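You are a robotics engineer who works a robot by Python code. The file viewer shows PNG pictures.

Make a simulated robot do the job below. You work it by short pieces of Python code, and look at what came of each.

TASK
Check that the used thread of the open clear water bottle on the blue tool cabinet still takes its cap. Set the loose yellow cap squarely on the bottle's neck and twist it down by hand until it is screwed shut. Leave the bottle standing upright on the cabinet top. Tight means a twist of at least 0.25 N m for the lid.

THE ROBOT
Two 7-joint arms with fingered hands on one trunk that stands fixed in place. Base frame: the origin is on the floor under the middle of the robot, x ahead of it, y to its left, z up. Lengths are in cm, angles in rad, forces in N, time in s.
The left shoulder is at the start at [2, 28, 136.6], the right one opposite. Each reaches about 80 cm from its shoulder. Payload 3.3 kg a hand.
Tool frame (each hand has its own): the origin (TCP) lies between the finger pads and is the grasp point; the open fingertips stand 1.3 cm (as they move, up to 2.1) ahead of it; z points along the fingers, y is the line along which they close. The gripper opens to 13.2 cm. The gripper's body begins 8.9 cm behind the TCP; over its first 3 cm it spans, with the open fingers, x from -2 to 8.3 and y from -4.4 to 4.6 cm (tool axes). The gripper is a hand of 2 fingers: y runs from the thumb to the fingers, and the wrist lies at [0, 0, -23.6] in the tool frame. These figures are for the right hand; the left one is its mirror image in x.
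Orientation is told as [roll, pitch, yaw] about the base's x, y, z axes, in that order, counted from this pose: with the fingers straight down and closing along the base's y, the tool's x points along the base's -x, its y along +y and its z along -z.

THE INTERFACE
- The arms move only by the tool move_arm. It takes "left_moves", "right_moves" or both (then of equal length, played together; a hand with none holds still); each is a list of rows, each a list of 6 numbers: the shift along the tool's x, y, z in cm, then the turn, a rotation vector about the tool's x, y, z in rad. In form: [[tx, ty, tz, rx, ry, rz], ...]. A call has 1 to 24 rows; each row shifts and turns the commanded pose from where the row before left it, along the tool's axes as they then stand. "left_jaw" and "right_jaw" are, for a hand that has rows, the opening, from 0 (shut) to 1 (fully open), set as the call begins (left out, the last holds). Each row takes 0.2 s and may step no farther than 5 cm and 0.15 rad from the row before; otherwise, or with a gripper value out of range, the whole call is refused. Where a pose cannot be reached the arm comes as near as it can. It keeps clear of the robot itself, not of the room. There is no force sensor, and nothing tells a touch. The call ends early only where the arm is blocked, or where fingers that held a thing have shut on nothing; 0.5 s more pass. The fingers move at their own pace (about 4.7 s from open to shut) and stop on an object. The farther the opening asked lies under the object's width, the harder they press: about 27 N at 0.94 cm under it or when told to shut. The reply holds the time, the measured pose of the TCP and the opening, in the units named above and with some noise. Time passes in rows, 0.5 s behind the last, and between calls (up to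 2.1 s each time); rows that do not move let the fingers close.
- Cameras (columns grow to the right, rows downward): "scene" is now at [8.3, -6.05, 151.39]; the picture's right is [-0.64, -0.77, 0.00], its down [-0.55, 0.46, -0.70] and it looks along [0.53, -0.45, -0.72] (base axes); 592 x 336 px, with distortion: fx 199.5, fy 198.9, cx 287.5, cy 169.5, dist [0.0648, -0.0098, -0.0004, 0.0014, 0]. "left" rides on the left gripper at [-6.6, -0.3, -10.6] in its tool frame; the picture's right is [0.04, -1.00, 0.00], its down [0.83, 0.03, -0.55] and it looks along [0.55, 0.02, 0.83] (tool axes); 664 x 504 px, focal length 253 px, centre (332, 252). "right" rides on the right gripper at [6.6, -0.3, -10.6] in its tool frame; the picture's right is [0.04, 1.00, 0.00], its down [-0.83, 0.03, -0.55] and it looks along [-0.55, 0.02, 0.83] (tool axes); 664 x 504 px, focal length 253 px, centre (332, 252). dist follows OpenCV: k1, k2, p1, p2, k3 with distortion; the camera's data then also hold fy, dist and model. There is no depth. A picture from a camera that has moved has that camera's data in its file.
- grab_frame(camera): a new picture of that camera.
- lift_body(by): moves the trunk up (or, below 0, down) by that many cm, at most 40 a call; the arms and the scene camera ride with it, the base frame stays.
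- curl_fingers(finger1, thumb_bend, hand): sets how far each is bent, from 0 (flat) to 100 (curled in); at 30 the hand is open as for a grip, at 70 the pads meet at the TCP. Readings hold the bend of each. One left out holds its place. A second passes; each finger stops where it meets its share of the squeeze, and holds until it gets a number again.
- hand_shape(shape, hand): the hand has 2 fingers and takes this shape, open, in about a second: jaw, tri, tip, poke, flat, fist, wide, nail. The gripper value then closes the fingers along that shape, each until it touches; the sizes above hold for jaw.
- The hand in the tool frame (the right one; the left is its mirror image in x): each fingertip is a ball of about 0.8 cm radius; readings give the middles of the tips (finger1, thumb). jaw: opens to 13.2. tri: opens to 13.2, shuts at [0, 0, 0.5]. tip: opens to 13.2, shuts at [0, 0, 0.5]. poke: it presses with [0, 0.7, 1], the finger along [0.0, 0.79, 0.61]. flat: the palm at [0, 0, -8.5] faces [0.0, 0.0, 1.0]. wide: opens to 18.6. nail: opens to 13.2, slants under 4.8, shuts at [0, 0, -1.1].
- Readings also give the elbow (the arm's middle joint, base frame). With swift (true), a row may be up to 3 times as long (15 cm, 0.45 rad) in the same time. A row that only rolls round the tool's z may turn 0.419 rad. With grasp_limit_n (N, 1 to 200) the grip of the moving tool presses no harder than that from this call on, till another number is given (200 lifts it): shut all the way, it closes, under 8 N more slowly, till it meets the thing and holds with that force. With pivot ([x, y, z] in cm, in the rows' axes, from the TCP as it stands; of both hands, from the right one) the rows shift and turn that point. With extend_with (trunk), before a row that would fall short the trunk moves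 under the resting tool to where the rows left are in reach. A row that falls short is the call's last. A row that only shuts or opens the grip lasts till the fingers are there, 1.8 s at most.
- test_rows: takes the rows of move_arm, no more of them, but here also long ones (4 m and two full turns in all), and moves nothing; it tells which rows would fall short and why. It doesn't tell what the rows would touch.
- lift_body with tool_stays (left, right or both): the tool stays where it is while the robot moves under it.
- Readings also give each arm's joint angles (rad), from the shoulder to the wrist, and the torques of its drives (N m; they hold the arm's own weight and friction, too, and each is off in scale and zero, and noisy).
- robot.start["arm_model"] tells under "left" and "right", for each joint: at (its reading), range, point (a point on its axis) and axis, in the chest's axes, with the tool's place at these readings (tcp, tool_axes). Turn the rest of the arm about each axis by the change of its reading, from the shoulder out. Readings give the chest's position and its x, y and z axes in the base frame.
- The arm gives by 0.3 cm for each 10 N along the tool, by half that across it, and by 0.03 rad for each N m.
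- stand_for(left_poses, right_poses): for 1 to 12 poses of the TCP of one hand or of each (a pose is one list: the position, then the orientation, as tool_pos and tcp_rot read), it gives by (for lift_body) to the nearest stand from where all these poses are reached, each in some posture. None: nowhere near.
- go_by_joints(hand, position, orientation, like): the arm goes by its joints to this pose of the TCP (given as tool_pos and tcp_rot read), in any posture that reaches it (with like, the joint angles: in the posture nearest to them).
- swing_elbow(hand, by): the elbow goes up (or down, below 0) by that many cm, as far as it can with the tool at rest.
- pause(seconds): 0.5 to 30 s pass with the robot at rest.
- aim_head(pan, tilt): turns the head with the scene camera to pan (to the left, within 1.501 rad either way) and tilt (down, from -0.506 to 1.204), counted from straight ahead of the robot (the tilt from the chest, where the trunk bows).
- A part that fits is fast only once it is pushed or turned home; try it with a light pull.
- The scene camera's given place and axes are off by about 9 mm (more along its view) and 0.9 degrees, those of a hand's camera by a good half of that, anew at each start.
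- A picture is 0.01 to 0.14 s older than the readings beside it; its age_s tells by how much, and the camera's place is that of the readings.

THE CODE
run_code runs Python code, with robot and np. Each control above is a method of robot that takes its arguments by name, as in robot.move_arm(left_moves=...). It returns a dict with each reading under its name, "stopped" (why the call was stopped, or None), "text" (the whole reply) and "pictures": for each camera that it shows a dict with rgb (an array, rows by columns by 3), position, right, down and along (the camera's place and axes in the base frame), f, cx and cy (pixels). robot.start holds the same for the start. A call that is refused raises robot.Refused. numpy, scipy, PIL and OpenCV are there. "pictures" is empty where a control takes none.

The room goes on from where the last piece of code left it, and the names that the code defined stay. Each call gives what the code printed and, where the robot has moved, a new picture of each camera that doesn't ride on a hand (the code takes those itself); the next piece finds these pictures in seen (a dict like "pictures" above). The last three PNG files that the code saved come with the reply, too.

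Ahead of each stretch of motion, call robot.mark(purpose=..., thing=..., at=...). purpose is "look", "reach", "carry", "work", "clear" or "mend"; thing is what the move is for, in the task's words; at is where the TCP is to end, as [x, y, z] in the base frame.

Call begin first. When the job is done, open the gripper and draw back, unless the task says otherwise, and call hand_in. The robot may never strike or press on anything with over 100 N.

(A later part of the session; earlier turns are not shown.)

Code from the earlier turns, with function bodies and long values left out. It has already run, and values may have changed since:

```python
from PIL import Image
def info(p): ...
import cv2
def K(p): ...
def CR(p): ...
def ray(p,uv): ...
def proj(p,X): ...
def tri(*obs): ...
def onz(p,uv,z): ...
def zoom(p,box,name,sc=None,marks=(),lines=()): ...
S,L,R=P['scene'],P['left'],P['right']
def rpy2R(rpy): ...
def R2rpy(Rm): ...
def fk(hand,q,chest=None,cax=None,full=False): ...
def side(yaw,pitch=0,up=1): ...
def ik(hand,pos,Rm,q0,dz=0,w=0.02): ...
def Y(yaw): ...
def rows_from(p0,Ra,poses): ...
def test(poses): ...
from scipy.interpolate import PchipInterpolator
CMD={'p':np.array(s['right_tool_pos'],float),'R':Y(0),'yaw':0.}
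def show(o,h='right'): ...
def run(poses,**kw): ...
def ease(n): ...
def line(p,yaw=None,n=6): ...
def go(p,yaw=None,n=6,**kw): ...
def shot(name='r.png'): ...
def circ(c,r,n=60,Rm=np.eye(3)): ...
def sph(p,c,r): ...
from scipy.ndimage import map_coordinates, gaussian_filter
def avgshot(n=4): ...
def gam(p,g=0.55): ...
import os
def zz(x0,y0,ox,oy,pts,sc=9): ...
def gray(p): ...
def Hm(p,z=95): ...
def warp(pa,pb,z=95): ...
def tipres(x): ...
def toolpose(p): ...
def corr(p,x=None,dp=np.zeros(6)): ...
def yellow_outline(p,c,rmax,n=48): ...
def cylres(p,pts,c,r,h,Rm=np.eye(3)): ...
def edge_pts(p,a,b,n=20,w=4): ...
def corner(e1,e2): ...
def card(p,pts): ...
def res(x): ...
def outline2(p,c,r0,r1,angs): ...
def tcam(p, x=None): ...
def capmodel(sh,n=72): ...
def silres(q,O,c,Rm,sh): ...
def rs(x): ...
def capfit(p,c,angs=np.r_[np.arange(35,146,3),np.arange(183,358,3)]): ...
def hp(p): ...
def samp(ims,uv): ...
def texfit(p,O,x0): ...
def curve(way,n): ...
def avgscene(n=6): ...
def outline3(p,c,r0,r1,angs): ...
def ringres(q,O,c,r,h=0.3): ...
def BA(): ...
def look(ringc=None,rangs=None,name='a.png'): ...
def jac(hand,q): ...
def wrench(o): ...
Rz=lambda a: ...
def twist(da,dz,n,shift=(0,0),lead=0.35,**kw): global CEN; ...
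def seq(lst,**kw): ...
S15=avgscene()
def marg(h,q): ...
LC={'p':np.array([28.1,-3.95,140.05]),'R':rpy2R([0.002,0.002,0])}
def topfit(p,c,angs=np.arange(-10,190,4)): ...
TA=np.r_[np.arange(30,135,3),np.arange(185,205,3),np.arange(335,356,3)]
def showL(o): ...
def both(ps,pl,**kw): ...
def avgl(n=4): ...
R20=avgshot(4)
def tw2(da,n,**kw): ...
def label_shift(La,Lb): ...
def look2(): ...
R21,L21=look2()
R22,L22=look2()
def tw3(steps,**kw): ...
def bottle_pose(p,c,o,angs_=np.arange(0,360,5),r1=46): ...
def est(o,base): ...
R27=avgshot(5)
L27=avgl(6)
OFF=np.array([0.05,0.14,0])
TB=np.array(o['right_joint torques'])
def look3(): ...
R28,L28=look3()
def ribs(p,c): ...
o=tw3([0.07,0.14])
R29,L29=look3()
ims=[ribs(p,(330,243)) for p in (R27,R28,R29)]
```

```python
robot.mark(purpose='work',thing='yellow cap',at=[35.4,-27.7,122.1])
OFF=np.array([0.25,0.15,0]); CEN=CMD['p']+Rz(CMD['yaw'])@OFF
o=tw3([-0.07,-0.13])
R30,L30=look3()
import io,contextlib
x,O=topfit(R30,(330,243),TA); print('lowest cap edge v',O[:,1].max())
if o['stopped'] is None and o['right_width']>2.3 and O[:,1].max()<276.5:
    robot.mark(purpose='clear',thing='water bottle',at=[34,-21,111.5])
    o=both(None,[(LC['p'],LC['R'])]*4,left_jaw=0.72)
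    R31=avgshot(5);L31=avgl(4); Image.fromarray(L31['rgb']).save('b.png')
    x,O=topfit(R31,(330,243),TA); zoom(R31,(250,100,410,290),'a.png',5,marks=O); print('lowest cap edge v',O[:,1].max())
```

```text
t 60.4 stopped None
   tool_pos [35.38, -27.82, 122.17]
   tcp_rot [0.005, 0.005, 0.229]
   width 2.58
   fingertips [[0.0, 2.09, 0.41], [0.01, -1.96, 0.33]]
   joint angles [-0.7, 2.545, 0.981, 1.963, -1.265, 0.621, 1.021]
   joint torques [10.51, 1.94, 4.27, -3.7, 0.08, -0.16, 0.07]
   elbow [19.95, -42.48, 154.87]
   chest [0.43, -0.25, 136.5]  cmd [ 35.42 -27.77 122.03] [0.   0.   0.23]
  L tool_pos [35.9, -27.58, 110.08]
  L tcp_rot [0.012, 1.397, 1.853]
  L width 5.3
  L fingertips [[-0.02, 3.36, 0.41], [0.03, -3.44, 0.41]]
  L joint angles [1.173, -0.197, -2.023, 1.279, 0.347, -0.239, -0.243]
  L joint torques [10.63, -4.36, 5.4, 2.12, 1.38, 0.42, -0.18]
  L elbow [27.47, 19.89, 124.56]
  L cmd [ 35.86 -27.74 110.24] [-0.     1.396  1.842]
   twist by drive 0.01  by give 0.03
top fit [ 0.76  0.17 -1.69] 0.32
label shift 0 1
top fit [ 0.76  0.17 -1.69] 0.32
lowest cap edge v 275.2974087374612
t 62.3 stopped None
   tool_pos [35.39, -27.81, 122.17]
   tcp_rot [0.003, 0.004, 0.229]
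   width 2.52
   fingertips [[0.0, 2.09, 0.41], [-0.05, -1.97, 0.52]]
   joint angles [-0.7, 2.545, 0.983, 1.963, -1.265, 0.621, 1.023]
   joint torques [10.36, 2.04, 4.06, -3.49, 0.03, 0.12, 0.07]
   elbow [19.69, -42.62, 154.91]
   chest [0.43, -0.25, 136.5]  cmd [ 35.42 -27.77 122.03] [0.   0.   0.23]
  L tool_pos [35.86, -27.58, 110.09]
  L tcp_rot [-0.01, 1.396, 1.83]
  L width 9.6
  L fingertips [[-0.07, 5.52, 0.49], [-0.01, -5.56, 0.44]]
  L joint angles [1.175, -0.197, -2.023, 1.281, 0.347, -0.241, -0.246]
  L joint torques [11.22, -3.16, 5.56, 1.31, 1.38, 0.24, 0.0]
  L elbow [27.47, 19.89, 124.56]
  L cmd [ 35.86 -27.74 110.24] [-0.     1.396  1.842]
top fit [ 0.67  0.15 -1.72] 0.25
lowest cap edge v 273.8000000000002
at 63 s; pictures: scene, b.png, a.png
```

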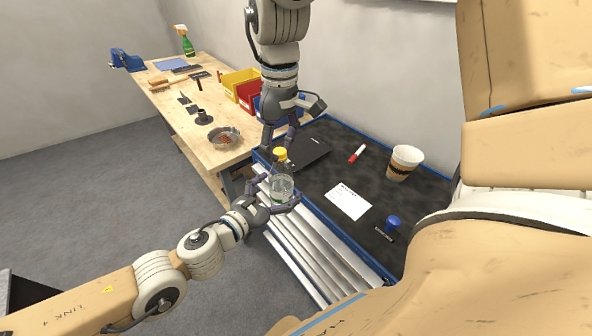

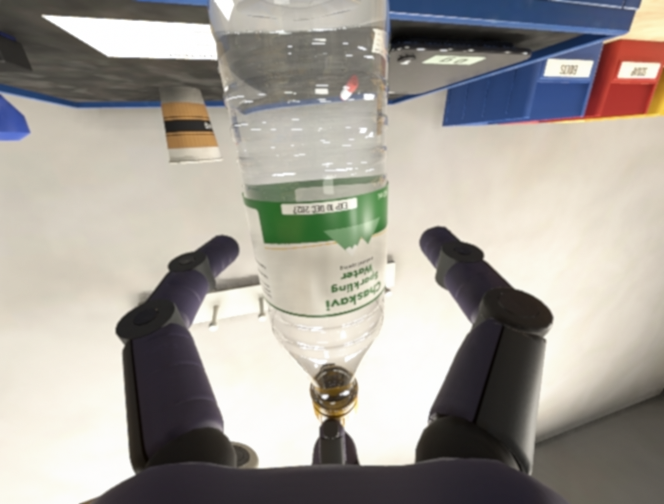

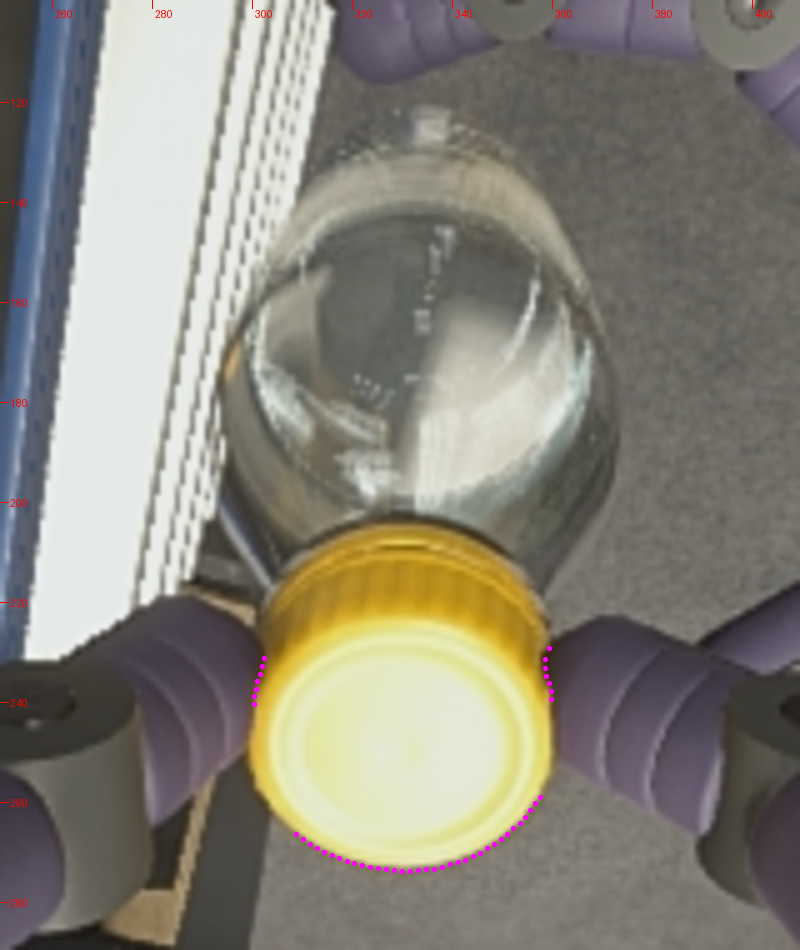

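```python
n=24
W=np.array([np.r_[CMD['p'],CMD['yaw']],[36.0,-33,122.1,0.1],[34.6,-48,122,-0.6],[33.7,-58,121,-1.08],[33.55,-59.9,118.8,-1.14],[33.55,-59.9,117.45,-1.14]])
Q=PchipInterpolator([0,6,12,17,21,24],W)(np.r_[0.4,1.4,2.6,3.8,4.9,np.arange(6,25)]); ps=[(q[:3],Y(q[3])) for q in Q]
back=LC['p']-10*LC['R'][:,2]
pl=[(LC['p']+(back-LC['p'])*u,LC['R']) for u in np.r_[ease(9),np.ones(n-9)]]
rr=np.array(rows_from(CMD['p'],CMD['R'],ps)); print(np.linalg.norm(rr[:,:3],axis=1).round(1),np.linalg.norm(rr[:,3:],axis=1).max())
t=robot.test_rows(right_moves=rr.tolist(),left_moves=rows_from(LC['p'],LC['R'],pl)); print(t['text'])
if 'every row is in reach' in t['text']:
    robot.mark(purpose='carry',thing='water bottle',at=[33.6,-59.9,117.5])
    o=both(ps,pl); CMD['yaw']=-1.14
    TB=np.array([8.4,8.8,2.05,-4.0,0,0.17,0.05]); wrench(o)
    R32=avgshot(4); x,O=topfit(R32,(330,243),TA); print(toolpose(R32)[0],O[:,1].max()); zoom(R32,(250,100,410,290),'a.png',5)
    S32=avgscene(); ims=[]
    for p in (S15,S32):
        zoom(p,(330,100,390,185),'t.png',10); ims.append(np.array(Image.open('t.png')))
    Image.fromarray(np.hstack(ims)).save('b.png'); os.remove('t.png')
```

```text
[0.1 0.4 0.9 1.2 1.3 1.4 1.7 2.4 2.8 2.9 2.8 2.5 2.3 2.4 2.3 1.9 1.2 0.8
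 0.8 0.8 0.6 0.5 0.5 0.4] 0.14276553288568394
every row is in reach
left fingertips at the last pose, as now bent (base frame): [[27.9, -20.0, 112.0], [38.7, -17.0, 112.0]]
right fingertips at the last pose, as now bent (base frame): [[35.4, -59.1, 117.3], [31.7, -60.8, 117.3]]
t 68.9 stopped None
   tool_pos [33.55, -59.82, 117.87]
   tcp_rot [-0.002, 0.0, -1.137]
   width 2.51
   fingertips [[0.0, 2.09, 0.41], [-0.05, -1.97, 0.52]]
   joint angles [-0.508, 2.243, 0.101, 1.342, -1.199, 0.67, 1.255]
   joint torques [8.73, 9.97, 2.97, -3.8, 0.09, 0.19, 0.03]
   elbow [13.53, -50.53, 151.27]
   chest [0.48, -0.39, 136.46]  cmd [ 33.55 -59.9  117.45] [ 0.    0.   -1.14]
  L tool_pos [33.1, -18.12, 112.03]
  L tcp_rot [-0.01, 1.396, 1.83]
  L width 9.6
  L fingertips [[-0.07, 5.52, 0.49], [-0.01, -5.56, 0.44]]
  L joint angles [1.257, 0.119, -2.089, 1.775, 0.464, -0.372, -0.387]
  L joint torques [11.06, -1.26, 5.64, 2.19, 1.33, 0.3, -0.01]
  L elbow [29.63, 29.07, 126.07]
  L cmd [ 33.22 -18.25 111.98] [-0.     1.396  1.842]
   dtau [ 0.33  1.17  0.92  0.2   0.09  0.02 -0.02] force on thing [0.6 1.1 2. ] moment [-0.18  0.08  0.03]
top fit [ 0.74  0.15 -1.81] 0.25
[ 33.50413276 -59.8193929  117.7502705 ] 273.50000000000017
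at 70 s; pictures: scene, a.png, b.png
```

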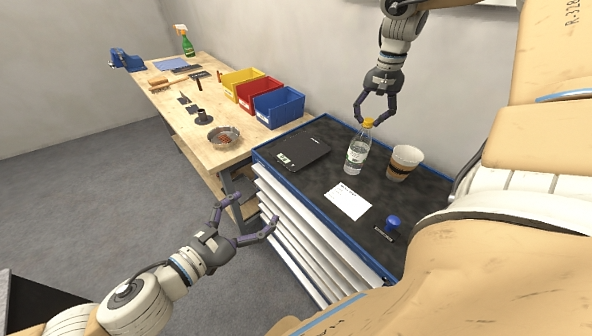

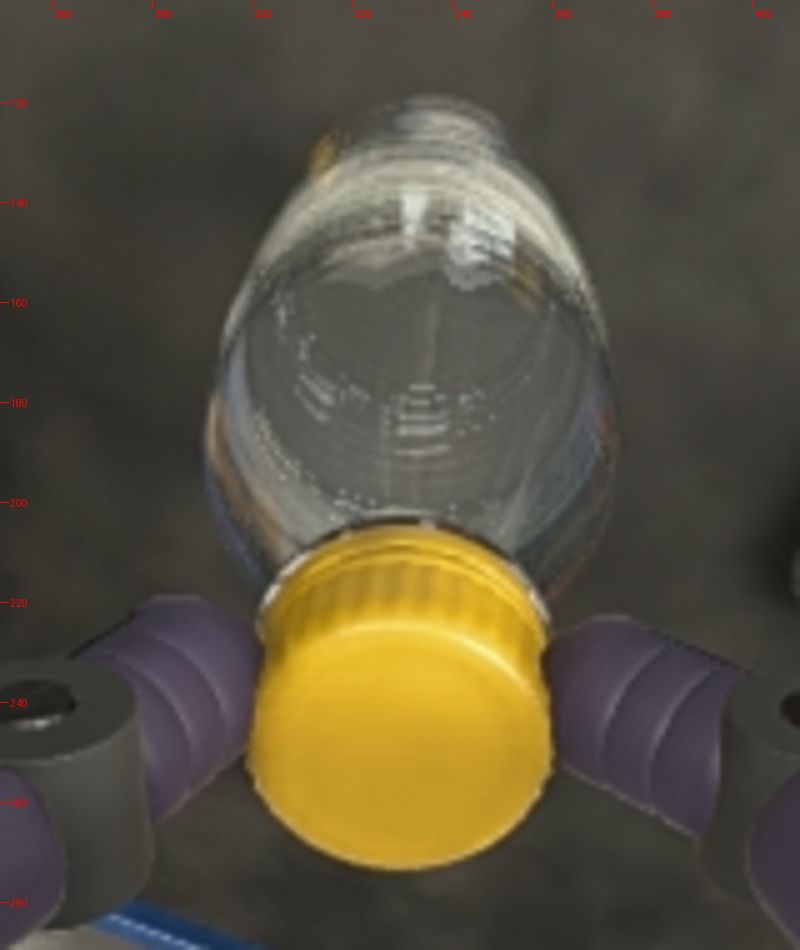

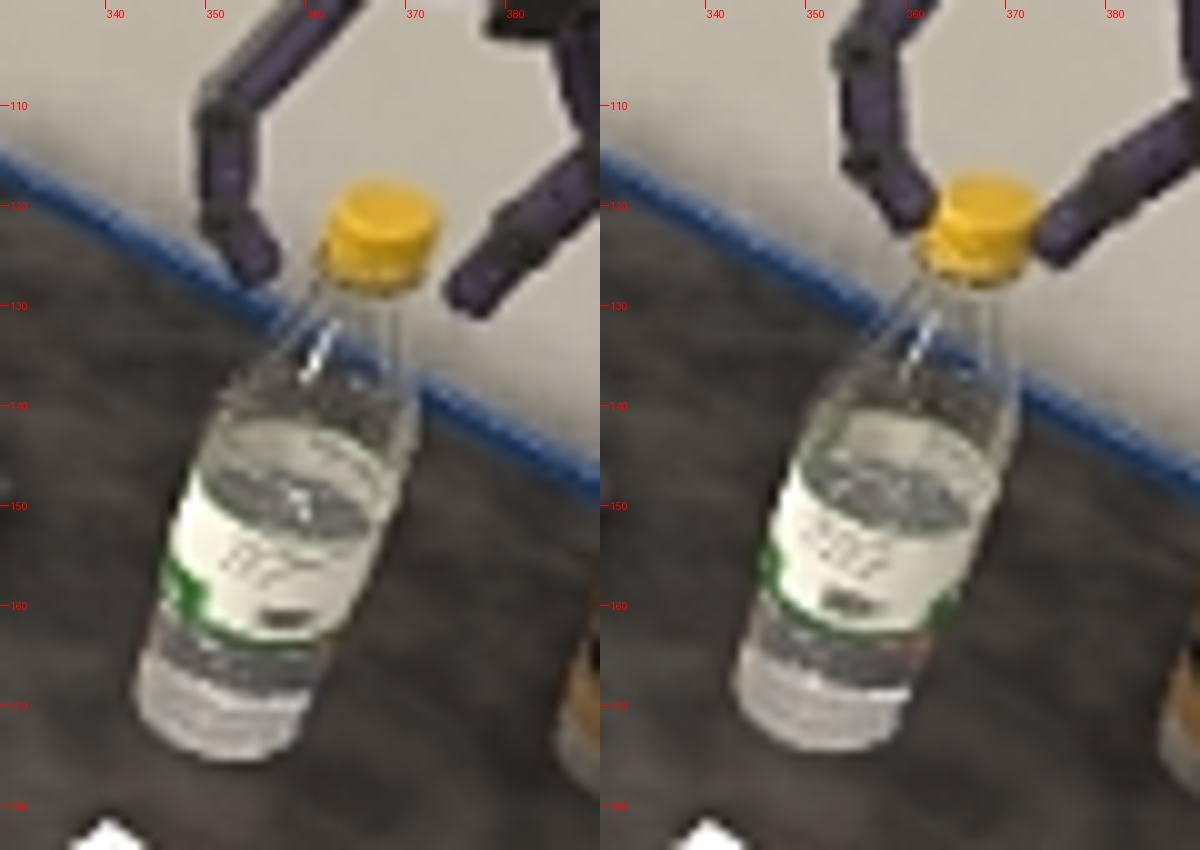

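```python
TB=np.array(o['right_joint torques'])
robot.mark(purpose='carry',thing='water bottle',at=[33.6,-59.9,117.3])
o=go(CMD['p']+[0,0,-0.5],n=3); w=wrench(o)
R33=avgshot(4); x,O=topfit(R33,(330,243),TA); print(toolpose(R33)[0],O[:,1].max()); zoom(R33,(250,100,410,290),'a.png',5)
def cmp(pa,pb):
    ims=[]
    for p in (pa,pb):
        zoom(p,(330,100,390,185),'t.png',10); ims.append(np.array(Image.open('t.png')))
    Image.fromarray(np.hstack(ims)).save('b.png'); os.remove('t.png')
S33=avgscene(); cmp(S15,S33)
```

```text
t 71.2 stopped None
   tool_pos [33.5, -59.97, 117.52]
   tcp_rot [-0.002, 0.0, -1.137]
   width 2.53
   fingertips [[0.0, 2.09, 0.41], [0.03, -2.04, 0.44]]
   joint angles [-0.518, 2.239, 0.101, 1.339, -1.19, 0.667, 1.257]
   joint torques [7.21, 7.91, 2.32, -3.27, 0.09, 0.07, 0.05]
   elbow [13.48, -50.78, 150.92]
   chest [0.45, -0.39, 136.48]  cmd [ 33.55 -59.9  116.95] [ 0.    0.   -1.14]
   dtau [-1.52 -2.06 -0.65  0.53  0.   -0.12  0.02] force on thing [ 0.1 -0.6 -5.5] moment [ 0.04 -0.04 -0.02]
top fit [ 0.71  0.15 -1.68] 0.3
[ 33.54391216 -59.84432955 117.43849195] 274.8000000000002
at 71 s; pictures: scene, a.png, b.png
```

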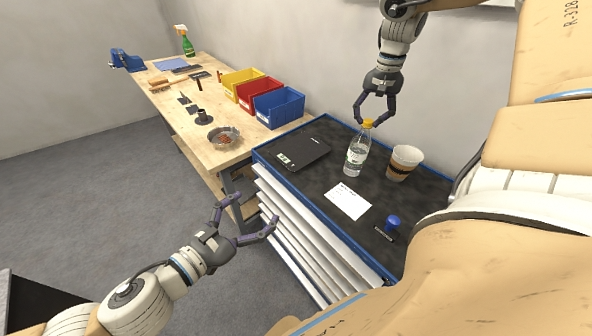

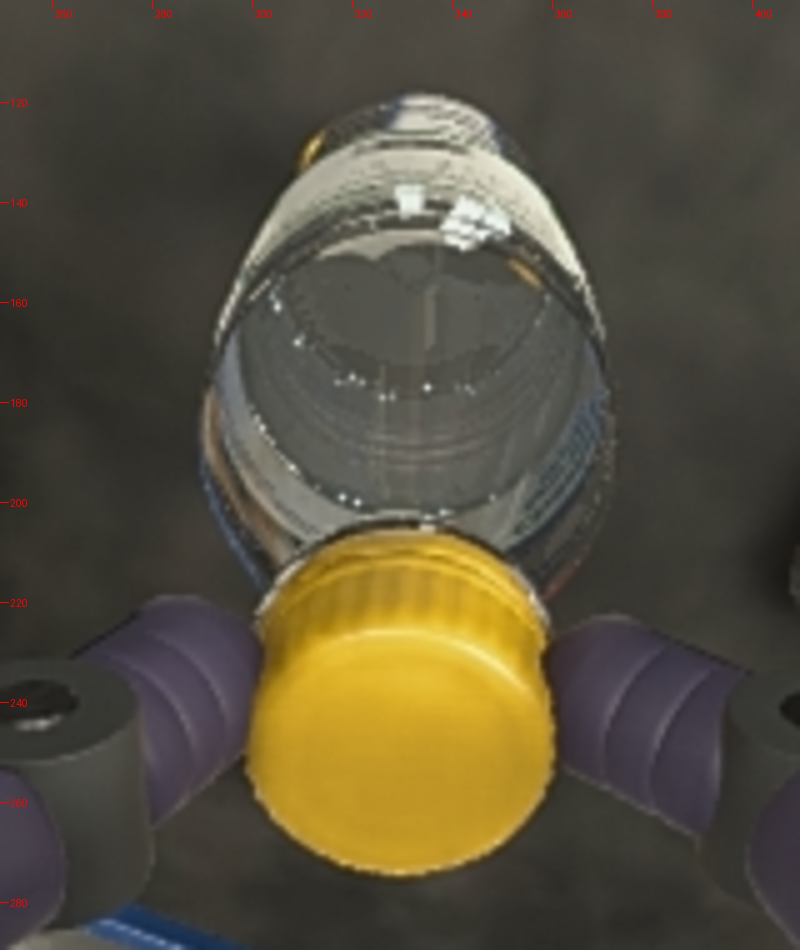

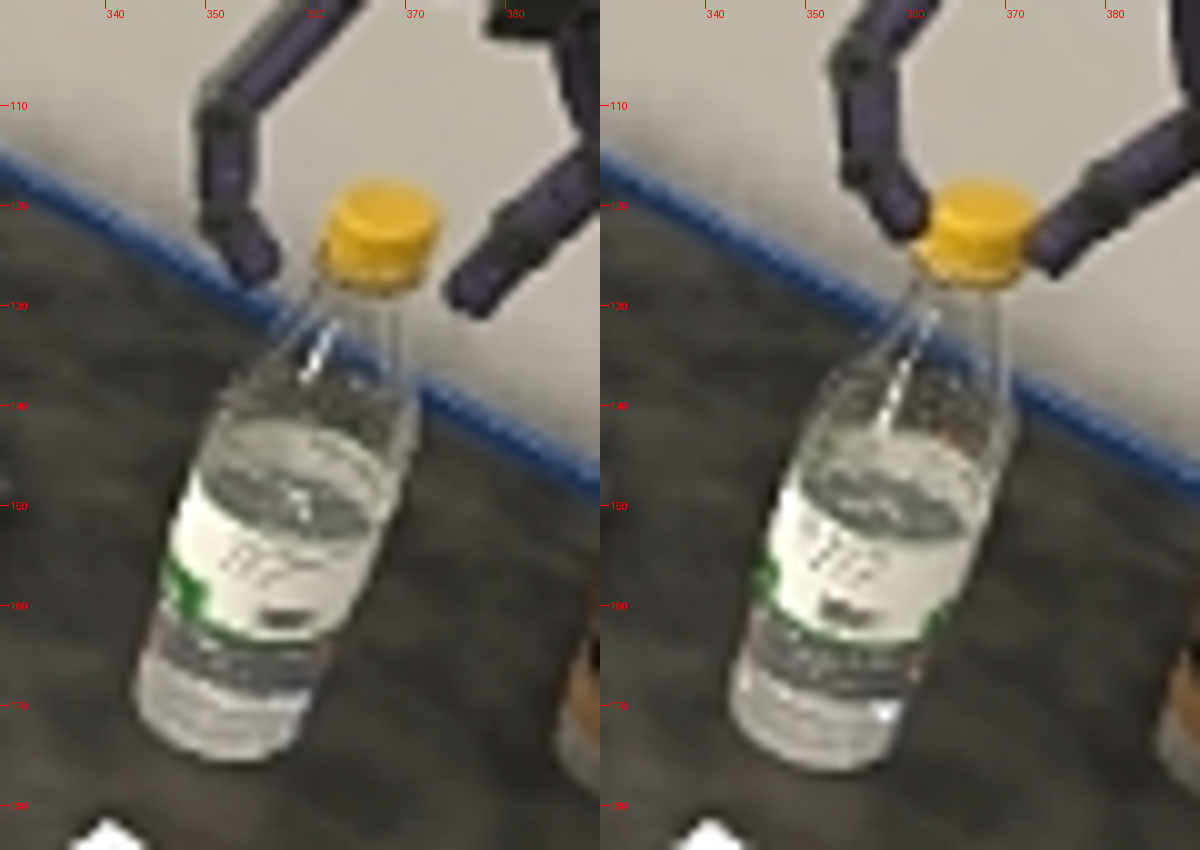

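```python
robot.mark(purpose='clear',thing='water bottle',at=[32.5,-48,127])
p0_=CMD['p'].copy()
ps,yw=curve([(33.55,-59.9,121.5,-1.14),(33.3,-56.5,125,-1.14),(32.5,-48,127,-1.14)],9)
ps=[(p0_+[0,0,dz],Y(-1.14)) for dz in (0.05,0.1,0.15,0.2)]+ps
t=robot.test_rows(right_moves=rows_from(CMD['p'],CMD['R'],ps)); print(t['text'])
if 'every row is in reach' in t['text']:
    o=run(ps,right_jaw=0.75)
    R34=avgshot(5); Image.fromarray(R34['rgb']).save('r.png'); S34=avgscene(); cmp(S,S34)
    L34=avgl(8); u=proj(L34,[33.6,-60,108])[0].astype(int); zoom(L34,(u[0]-70,max(0,u[1]-85),u[0]+70,u[1]+75),'a.png',6); Image.open('a.png').rotate(180).save('a.png')
```

```text
every row is in reach
right fingertips at the last pose, as now bent (base frame): [[34.4, -47.1, 126.8], [30.7, -48.8, 126.9]]
t 75.5 stopped None
   tool_pos [32.58, -48.07, 127.37]
   tcp_rot [-0.003, -0.002, -1.137]
   width 9.75
   fingertips [[0.01, 5.72, 0.62], [-0.01, -5.79, 0.56]]
   joint angles [-0.237, 2.45, 0.206, 1.703, -1.271, 0.812, 1.607]
   joint torques [6.89, 6.48, 2.63, -3.96, -0.02, 0.25, 0.02]
   elbow [10.18, -46.33, 158.15]
   chest [0.4, -0.37, 136.6]  cmd [ 32.5 -48.  127. ] [ 0.    0.   -1.14]
at 75 s; pictures: scene, r.png, b.png, a.png
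```

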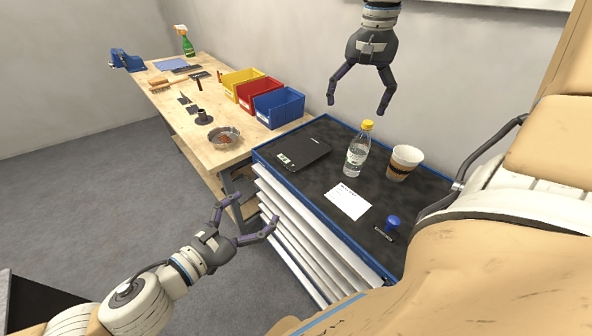

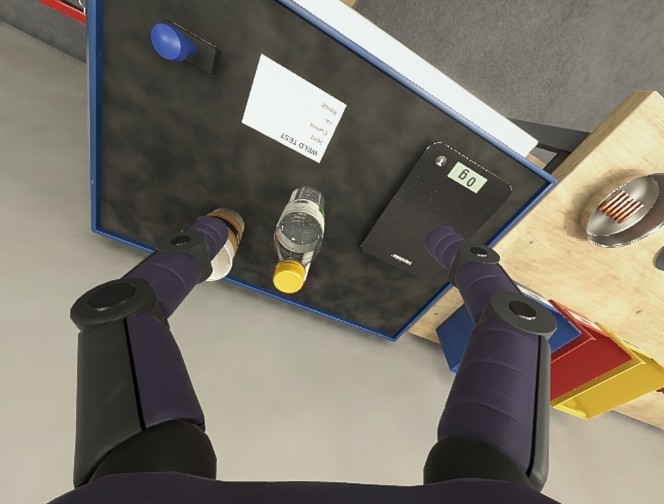

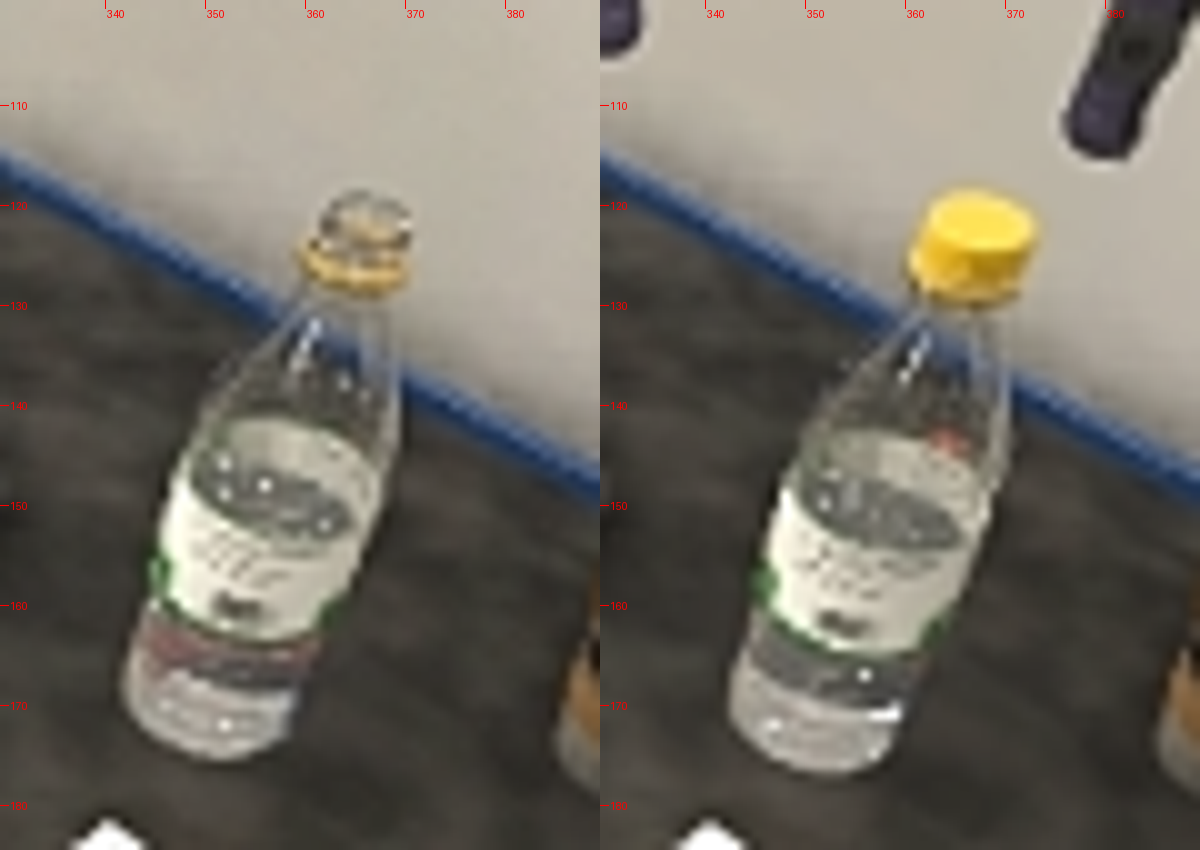

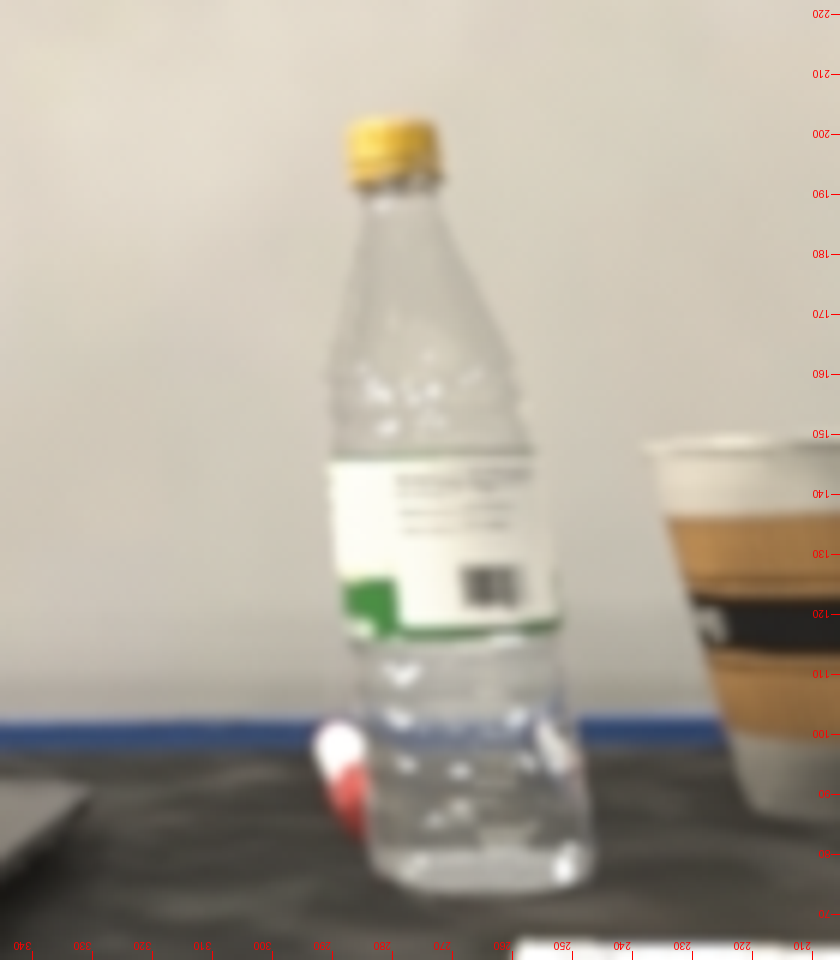

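Request:
hand_in()

```text
Handed in.
```

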